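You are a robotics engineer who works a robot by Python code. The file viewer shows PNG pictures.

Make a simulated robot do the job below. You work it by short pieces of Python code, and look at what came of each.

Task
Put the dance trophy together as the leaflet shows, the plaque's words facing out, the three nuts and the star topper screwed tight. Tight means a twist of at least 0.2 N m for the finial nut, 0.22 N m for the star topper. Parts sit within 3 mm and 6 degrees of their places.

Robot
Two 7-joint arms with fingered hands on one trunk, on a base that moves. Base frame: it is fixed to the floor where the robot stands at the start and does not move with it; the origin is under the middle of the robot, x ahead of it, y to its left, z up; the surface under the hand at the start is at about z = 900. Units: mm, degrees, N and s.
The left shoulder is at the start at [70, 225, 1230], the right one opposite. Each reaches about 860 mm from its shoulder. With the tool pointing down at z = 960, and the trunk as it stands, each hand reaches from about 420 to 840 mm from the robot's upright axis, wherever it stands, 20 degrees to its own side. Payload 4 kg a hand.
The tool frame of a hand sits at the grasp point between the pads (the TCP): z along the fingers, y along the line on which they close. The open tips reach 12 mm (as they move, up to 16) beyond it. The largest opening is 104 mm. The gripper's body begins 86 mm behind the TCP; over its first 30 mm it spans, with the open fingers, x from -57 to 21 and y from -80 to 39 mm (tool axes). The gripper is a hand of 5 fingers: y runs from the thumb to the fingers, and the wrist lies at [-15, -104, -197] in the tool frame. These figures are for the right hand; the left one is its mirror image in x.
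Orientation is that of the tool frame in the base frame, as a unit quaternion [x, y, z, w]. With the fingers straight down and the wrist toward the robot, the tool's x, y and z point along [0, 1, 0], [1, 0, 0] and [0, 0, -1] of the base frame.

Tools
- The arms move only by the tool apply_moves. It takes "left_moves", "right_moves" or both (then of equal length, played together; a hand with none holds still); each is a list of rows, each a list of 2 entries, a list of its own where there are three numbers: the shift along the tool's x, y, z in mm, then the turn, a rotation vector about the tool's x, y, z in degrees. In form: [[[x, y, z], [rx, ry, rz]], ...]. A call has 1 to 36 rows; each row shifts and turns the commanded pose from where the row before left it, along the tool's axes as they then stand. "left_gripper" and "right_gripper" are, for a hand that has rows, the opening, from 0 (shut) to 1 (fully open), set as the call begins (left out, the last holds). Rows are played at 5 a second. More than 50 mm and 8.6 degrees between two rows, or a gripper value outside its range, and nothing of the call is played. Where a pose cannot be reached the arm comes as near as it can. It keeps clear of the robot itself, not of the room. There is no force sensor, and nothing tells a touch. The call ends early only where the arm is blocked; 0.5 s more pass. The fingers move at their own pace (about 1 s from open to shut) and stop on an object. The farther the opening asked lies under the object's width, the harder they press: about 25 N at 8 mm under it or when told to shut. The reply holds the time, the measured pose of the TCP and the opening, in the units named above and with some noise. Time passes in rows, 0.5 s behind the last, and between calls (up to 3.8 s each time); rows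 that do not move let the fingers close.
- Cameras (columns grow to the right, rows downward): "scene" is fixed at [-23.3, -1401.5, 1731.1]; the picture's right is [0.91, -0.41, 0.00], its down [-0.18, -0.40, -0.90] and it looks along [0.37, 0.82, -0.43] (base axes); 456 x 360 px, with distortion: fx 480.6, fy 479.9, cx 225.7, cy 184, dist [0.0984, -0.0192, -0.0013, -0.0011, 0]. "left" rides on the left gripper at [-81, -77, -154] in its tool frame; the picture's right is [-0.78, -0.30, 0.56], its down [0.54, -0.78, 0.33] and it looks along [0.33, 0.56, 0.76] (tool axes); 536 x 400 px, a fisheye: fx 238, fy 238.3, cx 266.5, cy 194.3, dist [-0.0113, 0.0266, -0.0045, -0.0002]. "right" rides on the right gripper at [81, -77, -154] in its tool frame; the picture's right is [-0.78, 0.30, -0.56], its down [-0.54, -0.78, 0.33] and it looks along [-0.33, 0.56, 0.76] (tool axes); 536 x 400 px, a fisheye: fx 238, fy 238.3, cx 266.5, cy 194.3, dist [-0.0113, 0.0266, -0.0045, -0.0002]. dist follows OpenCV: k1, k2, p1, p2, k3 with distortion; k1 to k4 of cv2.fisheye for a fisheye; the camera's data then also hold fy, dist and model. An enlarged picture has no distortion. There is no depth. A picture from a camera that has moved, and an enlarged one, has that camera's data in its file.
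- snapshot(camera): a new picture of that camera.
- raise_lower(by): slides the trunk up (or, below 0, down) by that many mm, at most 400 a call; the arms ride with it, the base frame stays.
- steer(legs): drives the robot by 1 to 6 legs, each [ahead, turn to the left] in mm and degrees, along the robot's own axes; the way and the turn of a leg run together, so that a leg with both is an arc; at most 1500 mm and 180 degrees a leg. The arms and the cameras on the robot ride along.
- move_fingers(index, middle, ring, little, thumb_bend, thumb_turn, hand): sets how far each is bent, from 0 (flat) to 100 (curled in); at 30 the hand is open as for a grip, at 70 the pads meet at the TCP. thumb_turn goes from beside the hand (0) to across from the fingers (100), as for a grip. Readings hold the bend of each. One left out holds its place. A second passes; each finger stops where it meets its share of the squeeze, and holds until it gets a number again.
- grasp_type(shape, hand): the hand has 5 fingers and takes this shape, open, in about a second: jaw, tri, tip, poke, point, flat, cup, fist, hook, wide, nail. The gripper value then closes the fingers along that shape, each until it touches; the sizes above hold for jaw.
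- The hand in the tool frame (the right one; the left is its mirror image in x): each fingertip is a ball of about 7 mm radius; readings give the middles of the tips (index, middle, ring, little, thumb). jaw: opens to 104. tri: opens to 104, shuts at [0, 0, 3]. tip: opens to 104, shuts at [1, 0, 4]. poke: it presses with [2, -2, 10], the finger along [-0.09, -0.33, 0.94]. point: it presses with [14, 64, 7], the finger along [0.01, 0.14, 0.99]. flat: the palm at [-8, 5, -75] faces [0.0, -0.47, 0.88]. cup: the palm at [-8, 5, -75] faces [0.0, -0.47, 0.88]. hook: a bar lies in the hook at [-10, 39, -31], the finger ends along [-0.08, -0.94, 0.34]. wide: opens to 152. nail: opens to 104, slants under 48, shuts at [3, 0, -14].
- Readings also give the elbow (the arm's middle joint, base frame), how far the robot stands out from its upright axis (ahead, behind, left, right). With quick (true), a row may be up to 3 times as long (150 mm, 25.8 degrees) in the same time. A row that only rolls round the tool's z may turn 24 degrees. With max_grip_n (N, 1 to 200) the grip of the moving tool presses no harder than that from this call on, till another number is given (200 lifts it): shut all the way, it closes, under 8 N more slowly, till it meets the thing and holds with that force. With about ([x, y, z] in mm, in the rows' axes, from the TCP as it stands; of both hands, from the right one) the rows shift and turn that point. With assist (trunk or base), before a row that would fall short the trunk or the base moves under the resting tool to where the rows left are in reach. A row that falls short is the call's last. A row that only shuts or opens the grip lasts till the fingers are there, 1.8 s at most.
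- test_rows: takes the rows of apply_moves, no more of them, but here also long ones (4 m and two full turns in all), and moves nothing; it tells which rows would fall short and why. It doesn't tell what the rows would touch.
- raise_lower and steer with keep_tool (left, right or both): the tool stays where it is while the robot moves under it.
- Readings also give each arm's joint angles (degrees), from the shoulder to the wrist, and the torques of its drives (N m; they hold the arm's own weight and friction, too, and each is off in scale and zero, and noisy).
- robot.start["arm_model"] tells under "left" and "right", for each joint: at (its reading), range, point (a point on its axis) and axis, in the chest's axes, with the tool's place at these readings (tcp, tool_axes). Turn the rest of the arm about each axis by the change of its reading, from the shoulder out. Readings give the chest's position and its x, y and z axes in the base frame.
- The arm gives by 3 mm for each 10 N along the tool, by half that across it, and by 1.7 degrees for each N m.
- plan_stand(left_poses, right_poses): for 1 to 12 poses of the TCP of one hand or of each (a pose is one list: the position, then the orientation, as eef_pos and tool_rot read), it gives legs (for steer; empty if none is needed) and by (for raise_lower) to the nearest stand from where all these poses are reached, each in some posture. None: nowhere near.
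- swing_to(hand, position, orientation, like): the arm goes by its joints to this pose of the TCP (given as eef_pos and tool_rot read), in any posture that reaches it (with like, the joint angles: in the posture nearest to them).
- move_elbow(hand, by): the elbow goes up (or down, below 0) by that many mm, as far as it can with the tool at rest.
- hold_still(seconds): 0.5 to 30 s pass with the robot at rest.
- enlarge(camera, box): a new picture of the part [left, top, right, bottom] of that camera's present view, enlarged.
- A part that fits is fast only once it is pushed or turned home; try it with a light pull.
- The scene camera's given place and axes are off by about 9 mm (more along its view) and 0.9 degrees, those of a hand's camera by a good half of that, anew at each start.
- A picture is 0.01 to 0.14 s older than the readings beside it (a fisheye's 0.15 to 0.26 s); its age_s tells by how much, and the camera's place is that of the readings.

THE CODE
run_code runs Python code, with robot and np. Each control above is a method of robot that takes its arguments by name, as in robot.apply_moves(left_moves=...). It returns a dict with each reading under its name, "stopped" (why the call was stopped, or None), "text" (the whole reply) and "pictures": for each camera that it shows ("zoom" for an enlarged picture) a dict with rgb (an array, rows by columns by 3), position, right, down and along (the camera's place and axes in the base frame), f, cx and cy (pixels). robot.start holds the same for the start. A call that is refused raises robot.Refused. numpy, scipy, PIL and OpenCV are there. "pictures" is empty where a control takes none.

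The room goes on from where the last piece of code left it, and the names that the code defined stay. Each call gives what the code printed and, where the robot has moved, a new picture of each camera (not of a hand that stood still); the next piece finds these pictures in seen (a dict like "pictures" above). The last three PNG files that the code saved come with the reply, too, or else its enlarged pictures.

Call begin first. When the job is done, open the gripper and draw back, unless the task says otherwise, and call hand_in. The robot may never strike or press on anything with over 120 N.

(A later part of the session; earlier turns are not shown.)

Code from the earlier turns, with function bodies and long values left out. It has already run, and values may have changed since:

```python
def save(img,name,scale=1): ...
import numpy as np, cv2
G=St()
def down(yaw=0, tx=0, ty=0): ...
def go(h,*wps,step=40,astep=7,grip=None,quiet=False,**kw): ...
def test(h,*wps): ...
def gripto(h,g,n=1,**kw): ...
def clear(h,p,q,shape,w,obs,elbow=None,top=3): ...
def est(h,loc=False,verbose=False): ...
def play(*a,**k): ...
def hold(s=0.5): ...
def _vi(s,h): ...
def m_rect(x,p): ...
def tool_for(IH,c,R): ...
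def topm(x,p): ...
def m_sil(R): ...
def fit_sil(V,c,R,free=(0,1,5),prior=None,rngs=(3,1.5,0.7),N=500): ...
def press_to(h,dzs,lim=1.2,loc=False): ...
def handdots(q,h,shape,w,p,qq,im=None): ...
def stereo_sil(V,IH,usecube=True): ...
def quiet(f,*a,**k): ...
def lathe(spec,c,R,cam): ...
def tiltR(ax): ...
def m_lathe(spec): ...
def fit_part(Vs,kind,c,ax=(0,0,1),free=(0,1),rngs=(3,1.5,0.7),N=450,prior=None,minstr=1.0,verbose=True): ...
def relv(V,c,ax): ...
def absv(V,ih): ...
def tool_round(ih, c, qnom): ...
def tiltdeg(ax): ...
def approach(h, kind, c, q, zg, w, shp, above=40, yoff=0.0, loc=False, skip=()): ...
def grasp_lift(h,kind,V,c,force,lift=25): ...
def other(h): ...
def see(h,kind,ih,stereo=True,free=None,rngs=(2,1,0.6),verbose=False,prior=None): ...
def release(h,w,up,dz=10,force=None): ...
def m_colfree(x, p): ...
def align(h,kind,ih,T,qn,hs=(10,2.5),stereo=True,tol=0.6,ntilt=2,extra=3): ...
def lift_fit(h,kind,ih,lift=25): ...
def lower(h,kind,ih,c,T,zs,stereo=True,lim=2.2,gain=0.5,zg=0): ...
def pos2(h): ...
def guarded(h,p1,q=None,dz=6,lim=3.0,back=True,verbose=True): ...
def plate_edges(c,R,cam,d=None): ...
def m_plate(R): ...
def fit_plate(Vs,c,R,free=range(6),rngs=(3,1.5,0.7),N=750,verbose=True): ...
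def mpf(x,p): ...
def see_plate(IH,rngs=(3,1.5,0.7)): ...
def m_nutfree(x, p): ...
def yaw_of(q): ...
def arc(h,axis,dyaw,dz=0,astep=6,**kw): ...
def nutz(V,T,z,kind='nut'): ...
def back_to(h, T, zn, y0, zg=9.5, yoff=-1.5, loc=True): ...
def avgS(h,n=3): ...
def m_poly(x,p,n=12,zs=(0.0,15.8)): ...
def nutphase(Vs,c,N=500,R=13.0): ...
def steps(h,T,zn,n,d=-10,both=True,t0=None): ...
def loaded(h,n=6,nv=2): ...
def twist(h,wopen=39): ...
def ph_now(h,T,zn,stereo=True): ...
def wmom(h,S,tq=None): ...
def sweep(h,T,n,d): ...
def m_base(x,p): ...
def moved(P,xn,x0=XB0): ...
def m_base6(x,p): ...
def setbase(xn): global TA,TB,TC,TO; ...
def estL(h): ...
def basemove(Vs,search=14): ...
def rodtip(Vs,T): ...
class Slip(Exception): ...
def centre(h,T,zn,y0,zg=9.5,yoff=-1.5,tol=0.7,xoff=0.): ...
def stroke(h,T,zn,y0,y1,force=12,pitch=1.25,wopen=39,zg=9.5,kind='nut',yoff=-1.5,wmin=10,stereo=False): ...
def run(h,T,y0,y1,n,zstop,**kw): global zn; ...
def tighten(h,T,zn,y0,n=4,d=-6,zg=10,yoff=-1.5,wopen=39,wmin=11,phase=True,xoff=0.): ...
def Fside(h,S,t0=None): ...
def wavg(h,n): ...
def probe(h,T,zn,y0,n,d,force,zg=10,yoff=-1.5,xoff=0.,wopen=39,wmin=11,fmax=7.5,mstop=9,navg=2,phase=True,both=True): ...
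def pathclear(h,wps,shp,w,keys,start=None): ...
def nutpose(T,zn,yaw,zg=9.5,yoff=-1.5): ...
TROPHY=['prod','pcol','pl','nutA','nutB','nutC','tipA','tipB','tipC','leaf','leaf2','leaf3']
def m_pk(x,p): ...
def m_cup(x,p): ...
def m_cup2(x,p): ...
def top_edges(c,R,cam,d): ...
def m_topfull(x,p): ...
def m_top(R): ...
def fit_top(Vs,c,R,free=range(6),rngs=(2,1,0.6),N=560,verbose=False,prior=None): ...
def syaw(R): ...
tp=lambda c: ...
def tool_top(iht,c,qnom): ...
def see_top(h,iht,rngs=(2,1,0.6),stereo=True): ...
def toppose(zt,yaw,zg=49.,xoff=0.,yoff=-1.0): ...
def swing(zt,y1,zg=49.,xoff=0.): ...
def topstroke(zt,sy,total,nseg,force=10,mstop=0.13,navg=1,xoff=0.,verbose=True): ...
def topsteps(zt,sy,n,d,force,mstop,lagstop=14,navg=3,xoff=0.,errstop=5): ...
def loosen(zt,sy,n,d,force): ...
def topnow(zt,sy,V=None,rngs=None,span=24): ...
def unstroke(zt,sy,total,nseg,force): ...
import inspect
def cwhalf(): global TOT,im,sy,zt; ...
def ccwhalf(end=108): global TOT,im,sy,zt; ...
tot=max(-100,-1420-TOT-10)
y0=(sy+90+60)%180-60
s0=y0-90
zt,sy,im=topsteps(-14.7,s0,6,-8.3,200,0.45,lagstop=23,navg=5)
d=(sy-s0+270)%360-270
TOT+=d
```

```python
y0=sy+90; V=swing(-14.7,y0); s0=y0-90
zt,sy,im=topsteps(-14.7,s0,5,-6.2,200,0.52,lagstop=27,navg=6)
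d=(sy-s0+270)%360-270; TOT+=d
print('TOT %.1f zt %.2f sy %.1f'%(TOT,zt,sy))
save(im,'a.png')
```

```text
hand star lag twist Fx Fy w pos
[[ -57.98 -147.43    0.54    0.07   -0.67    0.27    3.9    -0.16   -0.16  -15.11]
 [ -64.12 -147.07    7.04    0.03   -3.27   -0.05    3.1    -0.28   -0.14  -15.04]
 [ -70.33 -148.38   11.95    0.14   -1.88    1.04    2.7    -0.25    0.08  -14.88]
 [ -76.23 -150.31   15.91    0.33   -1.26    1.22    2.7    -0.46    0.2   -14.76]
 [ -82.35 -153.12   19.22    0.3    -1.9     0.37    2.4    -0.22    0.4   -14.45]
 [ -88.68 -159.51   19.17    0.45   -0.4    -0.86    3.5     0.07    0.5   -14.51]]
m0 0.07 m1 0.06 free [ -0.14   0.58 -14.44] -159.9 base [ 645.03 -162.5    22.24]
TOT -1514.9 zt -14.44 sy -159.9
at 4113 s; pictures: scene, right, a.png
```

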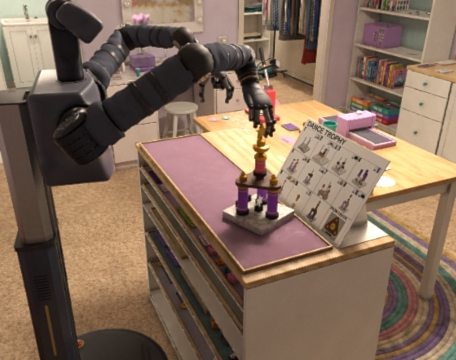

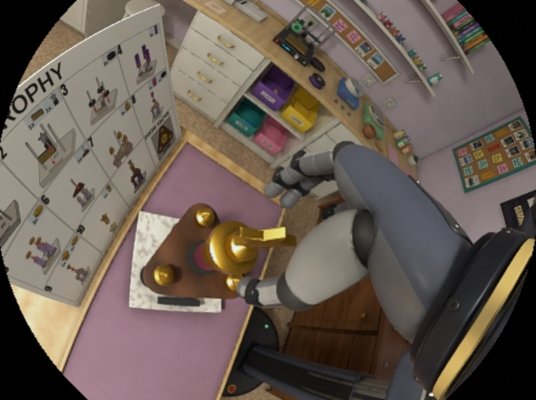

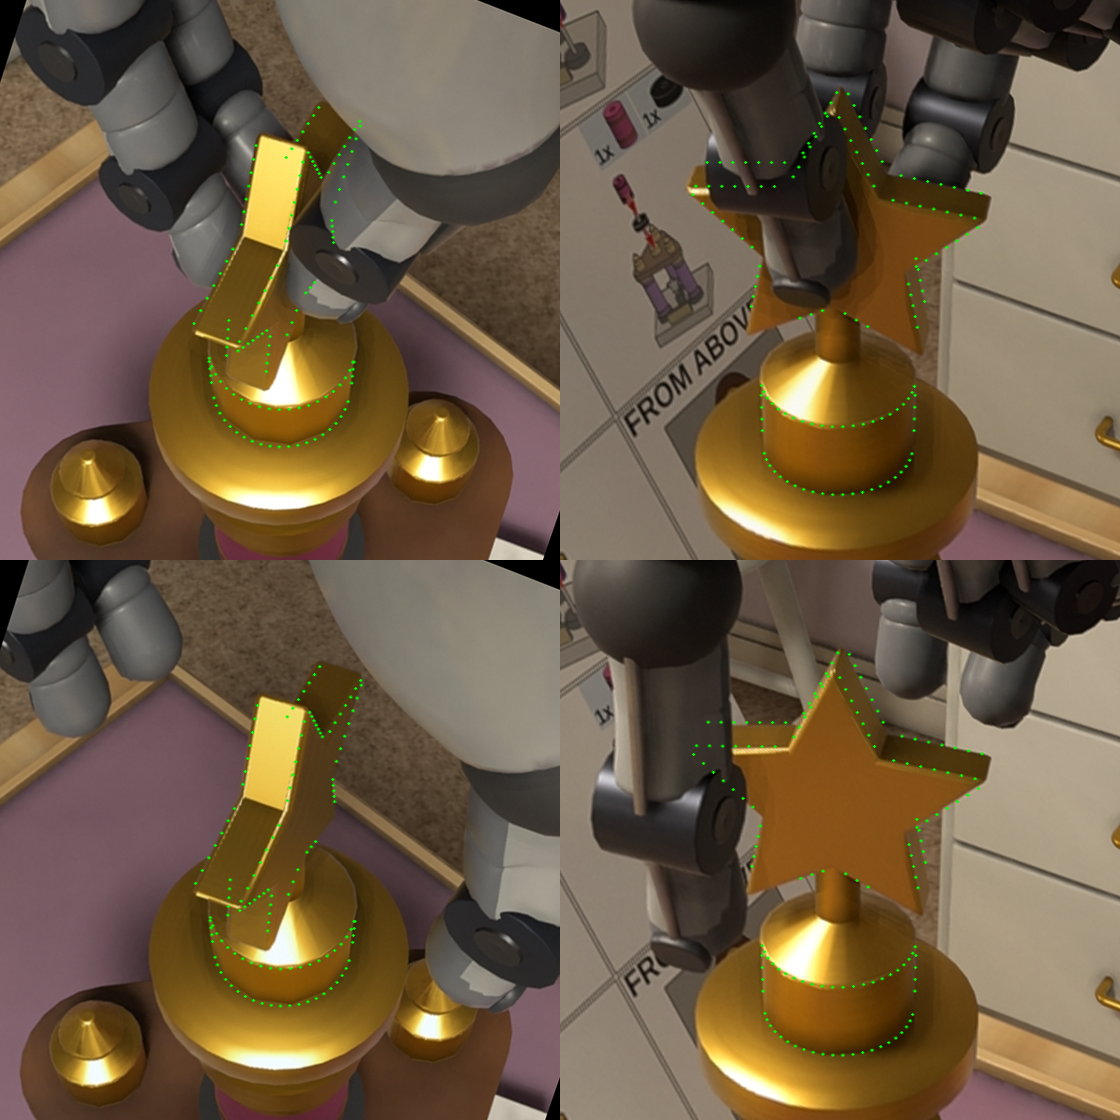

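```python
p,q=G.cmd['right']
print(p,yaw_of(q))
print(test('right',(p+np.array([0,0,80]),q)))
go('right',(p+np.array([0,0,30]),q),step=15)
go('right',(p+np.array([0,0,80]),q),step=25)
VL=estL('left')
im=VL.look(np.array([644.5,-163,1090]),190,900)['rgb']
save(im,'a.png')
```

```text
[ 644.63 -164.19 1219.35] -89.5364113691833
every row is in reach
right fingertips at the last pose, as now bent (base frame): [[653.0, -204.0, 1295.0], [635.0, -205.0, 1295.0], [619.0, -157.0, 1354.0], [608.0, -157.0, 1361.0], [643.0, -122.0, 1296.0]]
right t 4113.5 p [ 646.  -163.3 1250.4] err [1.37 0.89 1.05] aerr [-0.1  -0.22  0.11] w 67.0 J [123.5, -1.1, -118.8, 63.1, 105.0, -107.7, 129.2]
right t 4114.4 p [ 645.5 -164.8 1300.5] err [ 0.87 -0.61  1.15] aerr [ 0.01 -0.22  0.11] w 67.0 J [124.8, -1.8, -113.5, 56.5, 101.6, -114.3, 123.8]
at 4115 s; pictures: scene, right, a.png
```

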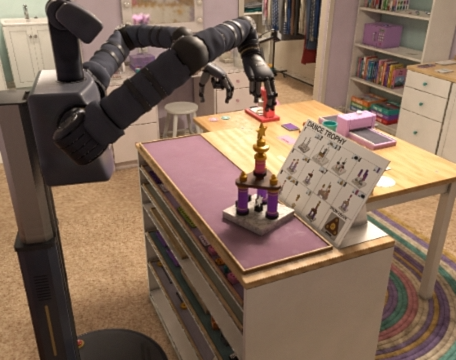

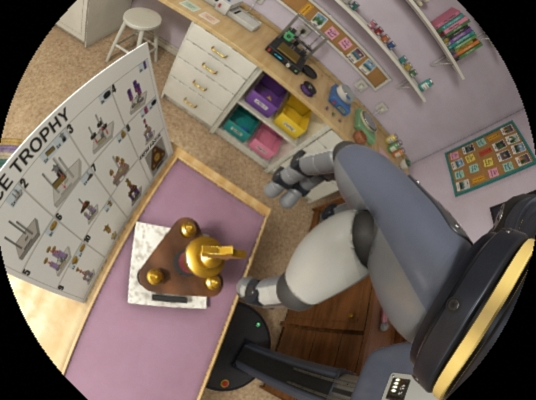

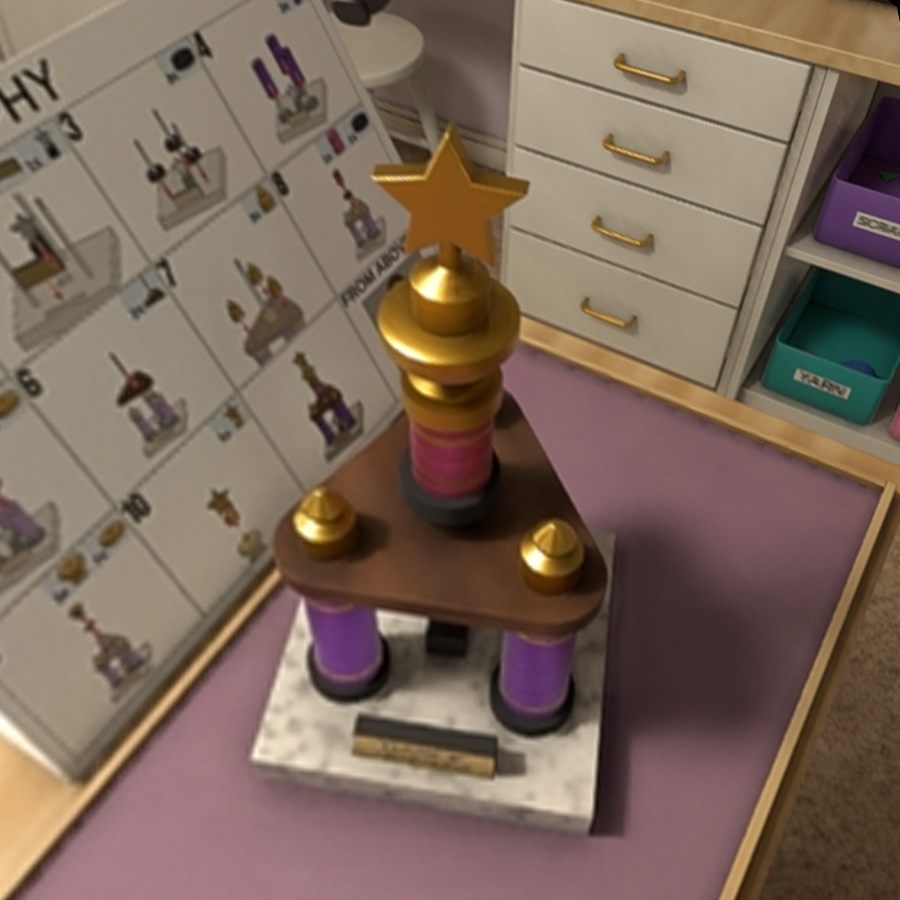

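```python
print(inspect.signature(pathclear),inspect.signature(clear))
w1=(np.array([620,-180,1330.]),down(-45)); w2=(np.array([520,-330,1320.]),down(0))
print(test('right',w1,w2))
go('right',w1,w2,step=35)
pl,ql=G.cmd['left']; print(pl,yaw_of(ql))
for tgt in [(np.array([590,110,1080.]),down(-25)),(np.array([590,110,1020.]),down(-25))]:
    print(test('left',tgt))
    try: print(pathclear('left',[tgt],'tri',100,TROPHY))
    except Exception as e: print('pc',e)
```

```text
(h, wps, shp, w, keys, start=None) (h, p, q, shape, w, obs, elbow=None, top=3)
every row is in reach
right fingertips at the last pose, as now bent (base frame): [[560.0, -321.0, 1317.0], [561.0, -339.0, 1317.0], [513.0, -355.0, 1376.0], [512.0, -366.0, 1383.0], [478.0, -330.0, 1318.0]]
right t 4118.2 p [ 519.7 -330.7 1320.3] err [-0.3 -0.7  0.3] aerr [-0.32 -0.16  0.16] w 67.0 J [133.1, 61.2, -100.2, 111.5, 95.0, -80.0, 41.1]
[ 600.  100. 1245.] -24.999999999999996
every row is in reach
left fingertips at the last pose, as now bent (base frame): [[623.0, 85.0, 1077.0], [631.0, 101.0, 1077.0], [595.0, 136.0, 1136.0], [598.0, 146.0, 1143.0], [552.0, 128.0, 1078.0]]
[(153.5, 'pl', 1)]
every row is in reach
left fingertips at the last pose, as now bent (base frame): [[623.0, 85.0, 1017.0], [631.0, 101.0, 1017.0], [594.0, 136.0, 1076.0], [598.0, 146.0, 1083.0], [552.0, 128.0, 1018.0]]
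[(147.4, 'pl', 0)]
at 4118 s; pictures: scene, right
```

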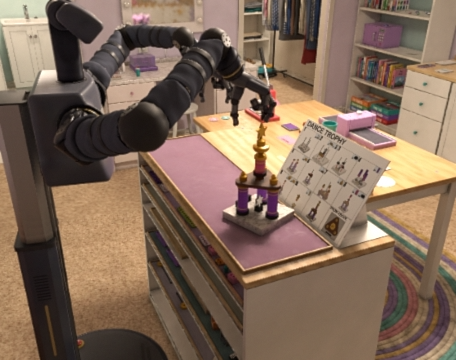

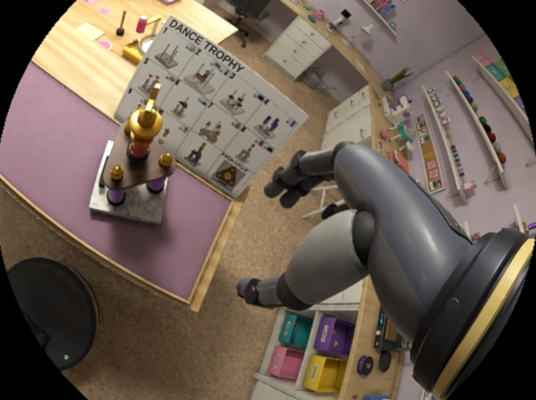

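```python
go('left',(np.array([600,100,1080.]),down(-25)),(np.array([615,80,975.]),down(-25)),step=35)
VL=est('left',True)
im1=VL.look(np.array([640,-150,965]),85,900)['rgb']
im2=VL.look(np.array([644.5,-163,1070]),200,900)['rgb']
save(np.hstack([im1,im2]),'a.png')
r=robot.enlarge(camera='scene',box=[200,110,330,250])
from PIL import Image
Image.fromarray(r['pictures']['zoom']['rgb']).save('b.png')
```

```text
left t 4120.5 p [614.3  81.4 975.4] err [-0.7  1.4  0.4] aerr [ 0.07  0.32 -0.16] w 68.7 J [92.5, 51.3, -117.3, 117.6, 40.4, -49.8, 74.1]
at 4121 s; pictures: scene, left, a.png, b.png
```

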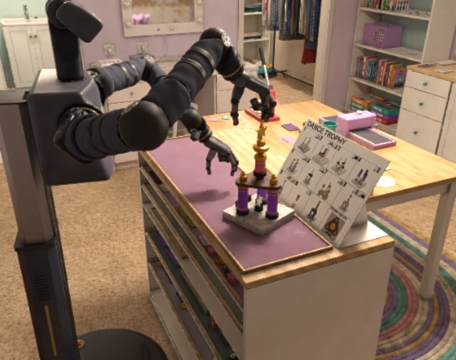

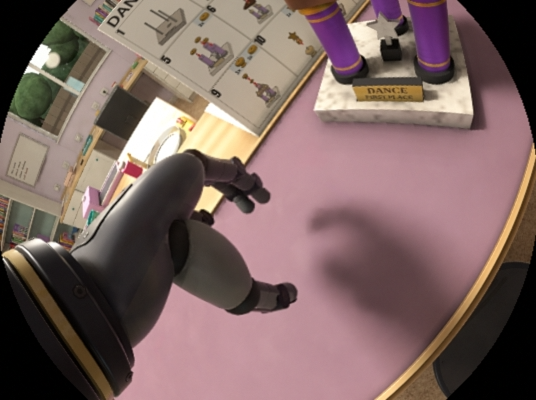

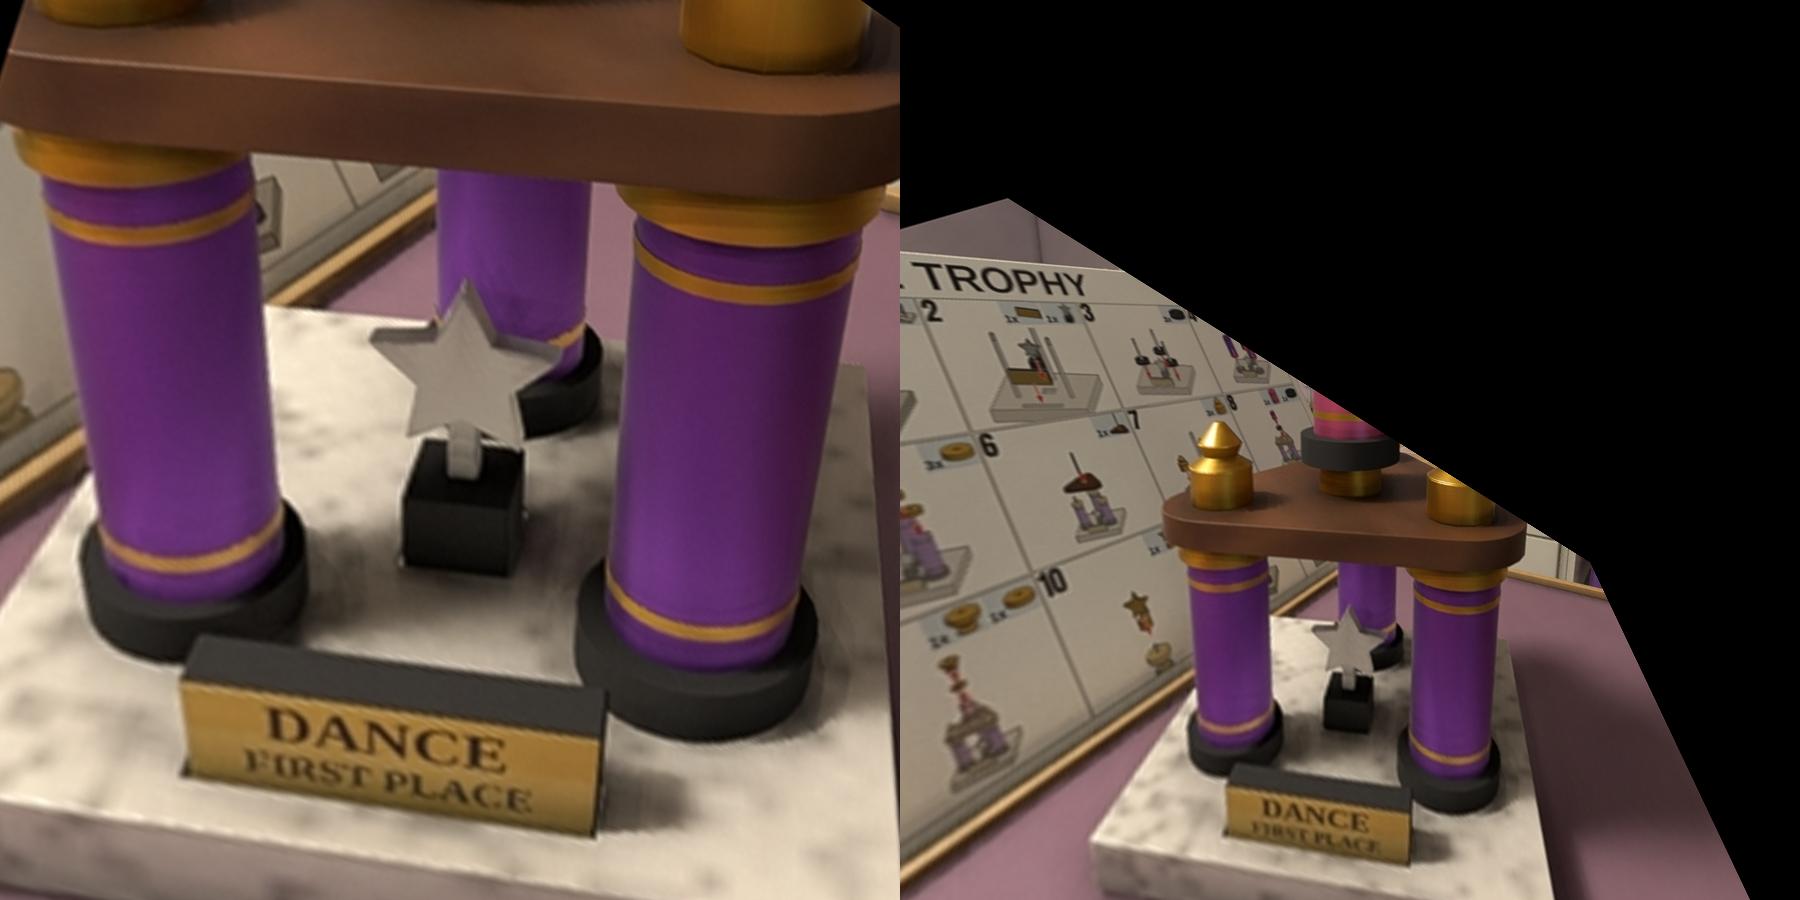

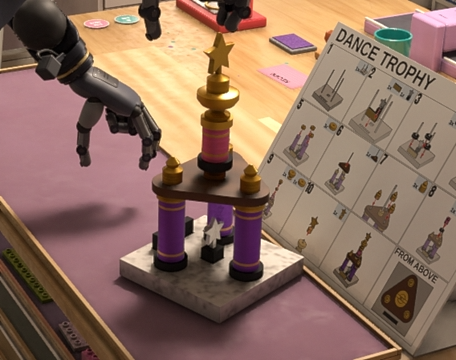

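```python
go('left',(np.array([600,100,1060.]),down(-25)),(np.array([600,100,1150.]),down(-25)),step=35)
VL=est('left',True)
im1=VL.look(np.array([644.5,-163,1140]),115,900)['rgb']
print('base',basemove([VL])[0])
go('left',(np.array([540,200,1240.]),down(-10)),step=35)
gripto('left',1.0,5); gripto('right',1.0,5)
robot.hold_still(seconds=3)
VL=est('left',True)
im2=VL.look(np.array([644.5,-163,1070]),220,900)['rgb']
save(np.hstack([im1,im2]),'a.png')
r=robot.enlarge(camera='scene',box=[200,110,330,250])
Image.fromarray(r['pictures']['zoom']['rgb']).save('b.png')
print(G.S['left_eef_pos'],G.S['left_gripper_width'],G.S['right_eef_pos'],G.S['right_gripper_width'])
```

```text
left t 4122.7 p [ 599.1  101.1 1151.5] err [-0.9  1.1  1.5] aerr [ 0.13  0.22 -0.16] w 68.7 J [117.2, 58.9, -111.3, 125.2, 72.2, -61.3, 57.4]
base [ 645.12 -162.43   22.35]
left t 4124.6 p [ 542.6  200.4 1241.7] err [2.6 0.4 1.7] aerr [-0.07  0.09 -0.14] w 68.7 J [131.6, 76.2, -102.9, 133.3, 85.1, -83.1, 57.4]
[542.8, 200.3, 1240.6] 97.6 [519.9, -330.4, 1320.4] 97.7
at 4139 s; pictures: scene, right, left, a.png, b.png
```

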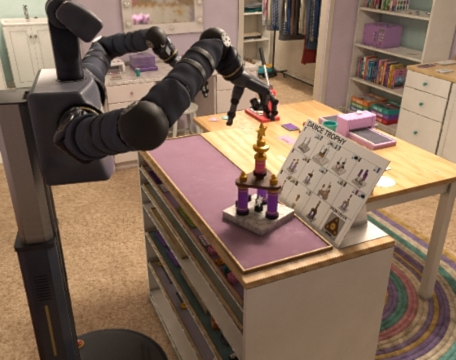

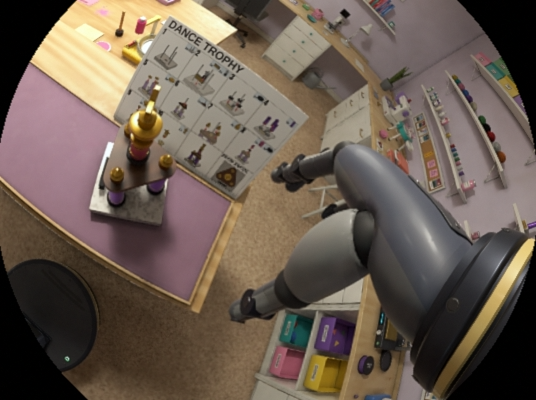

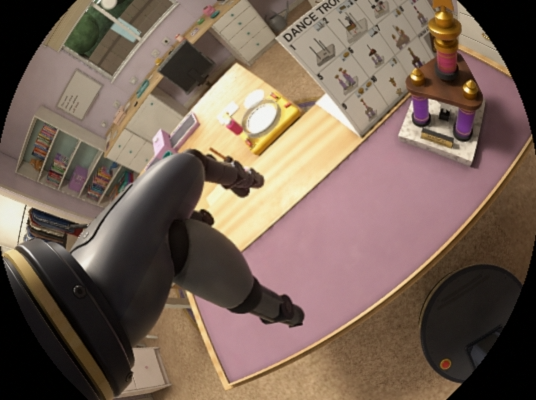

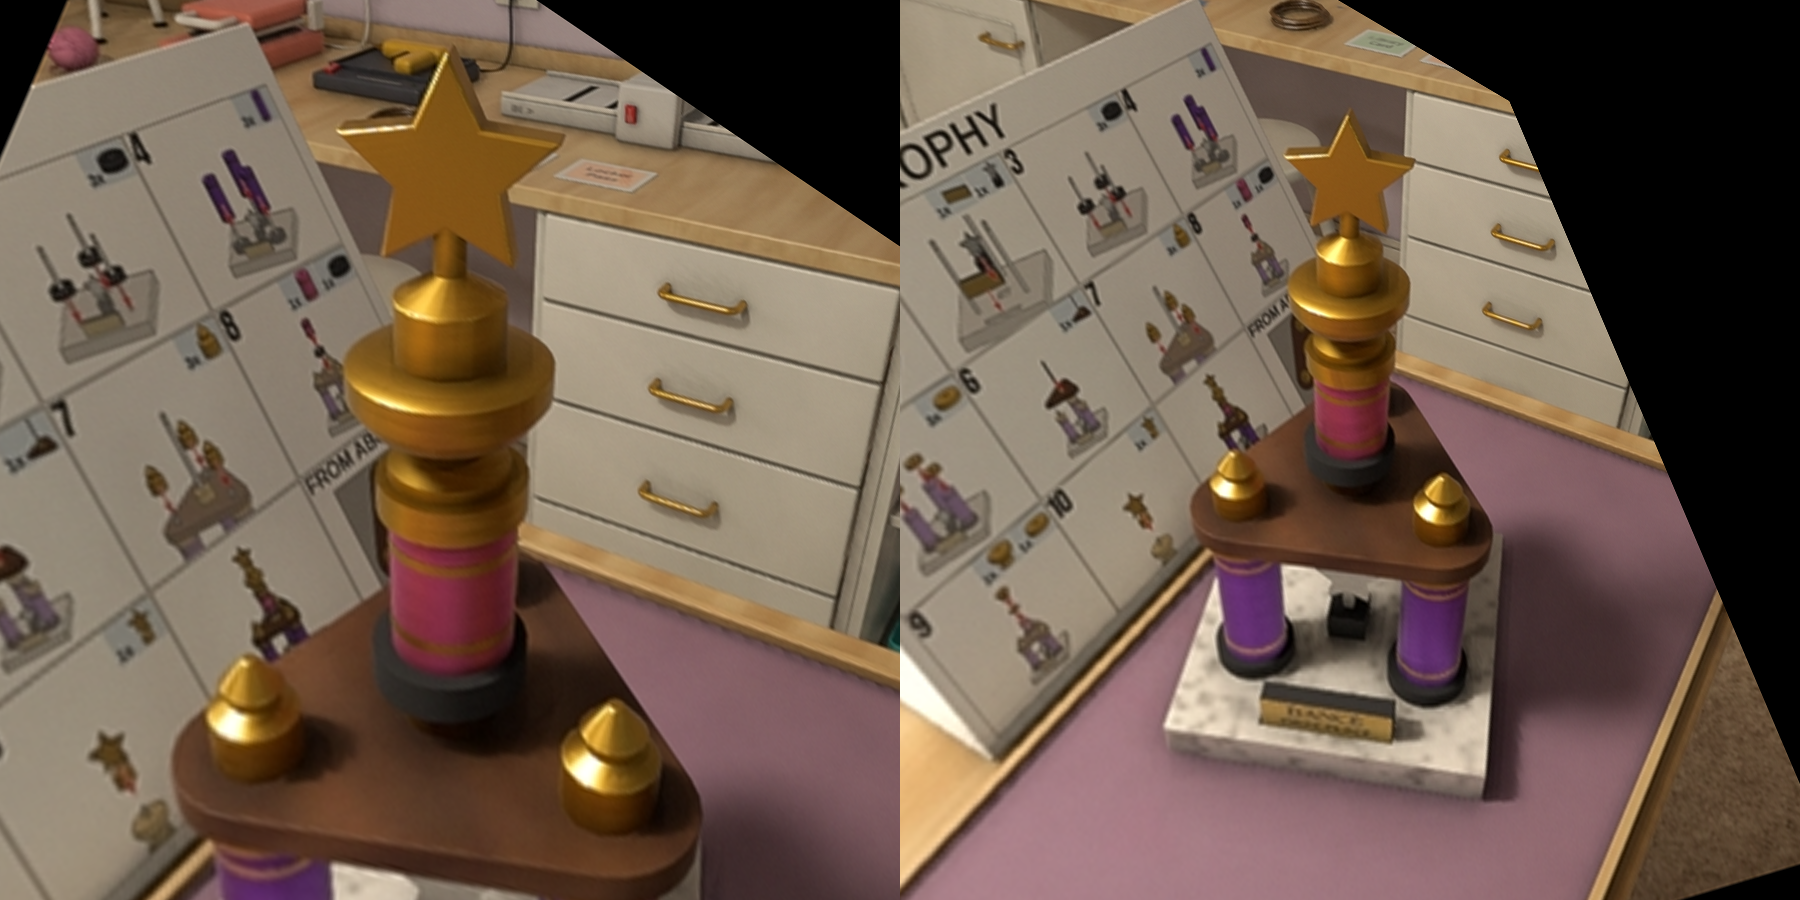

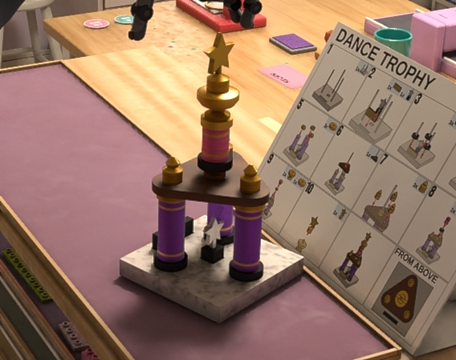

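Request:
hand_in()

```text
Handed in.
```

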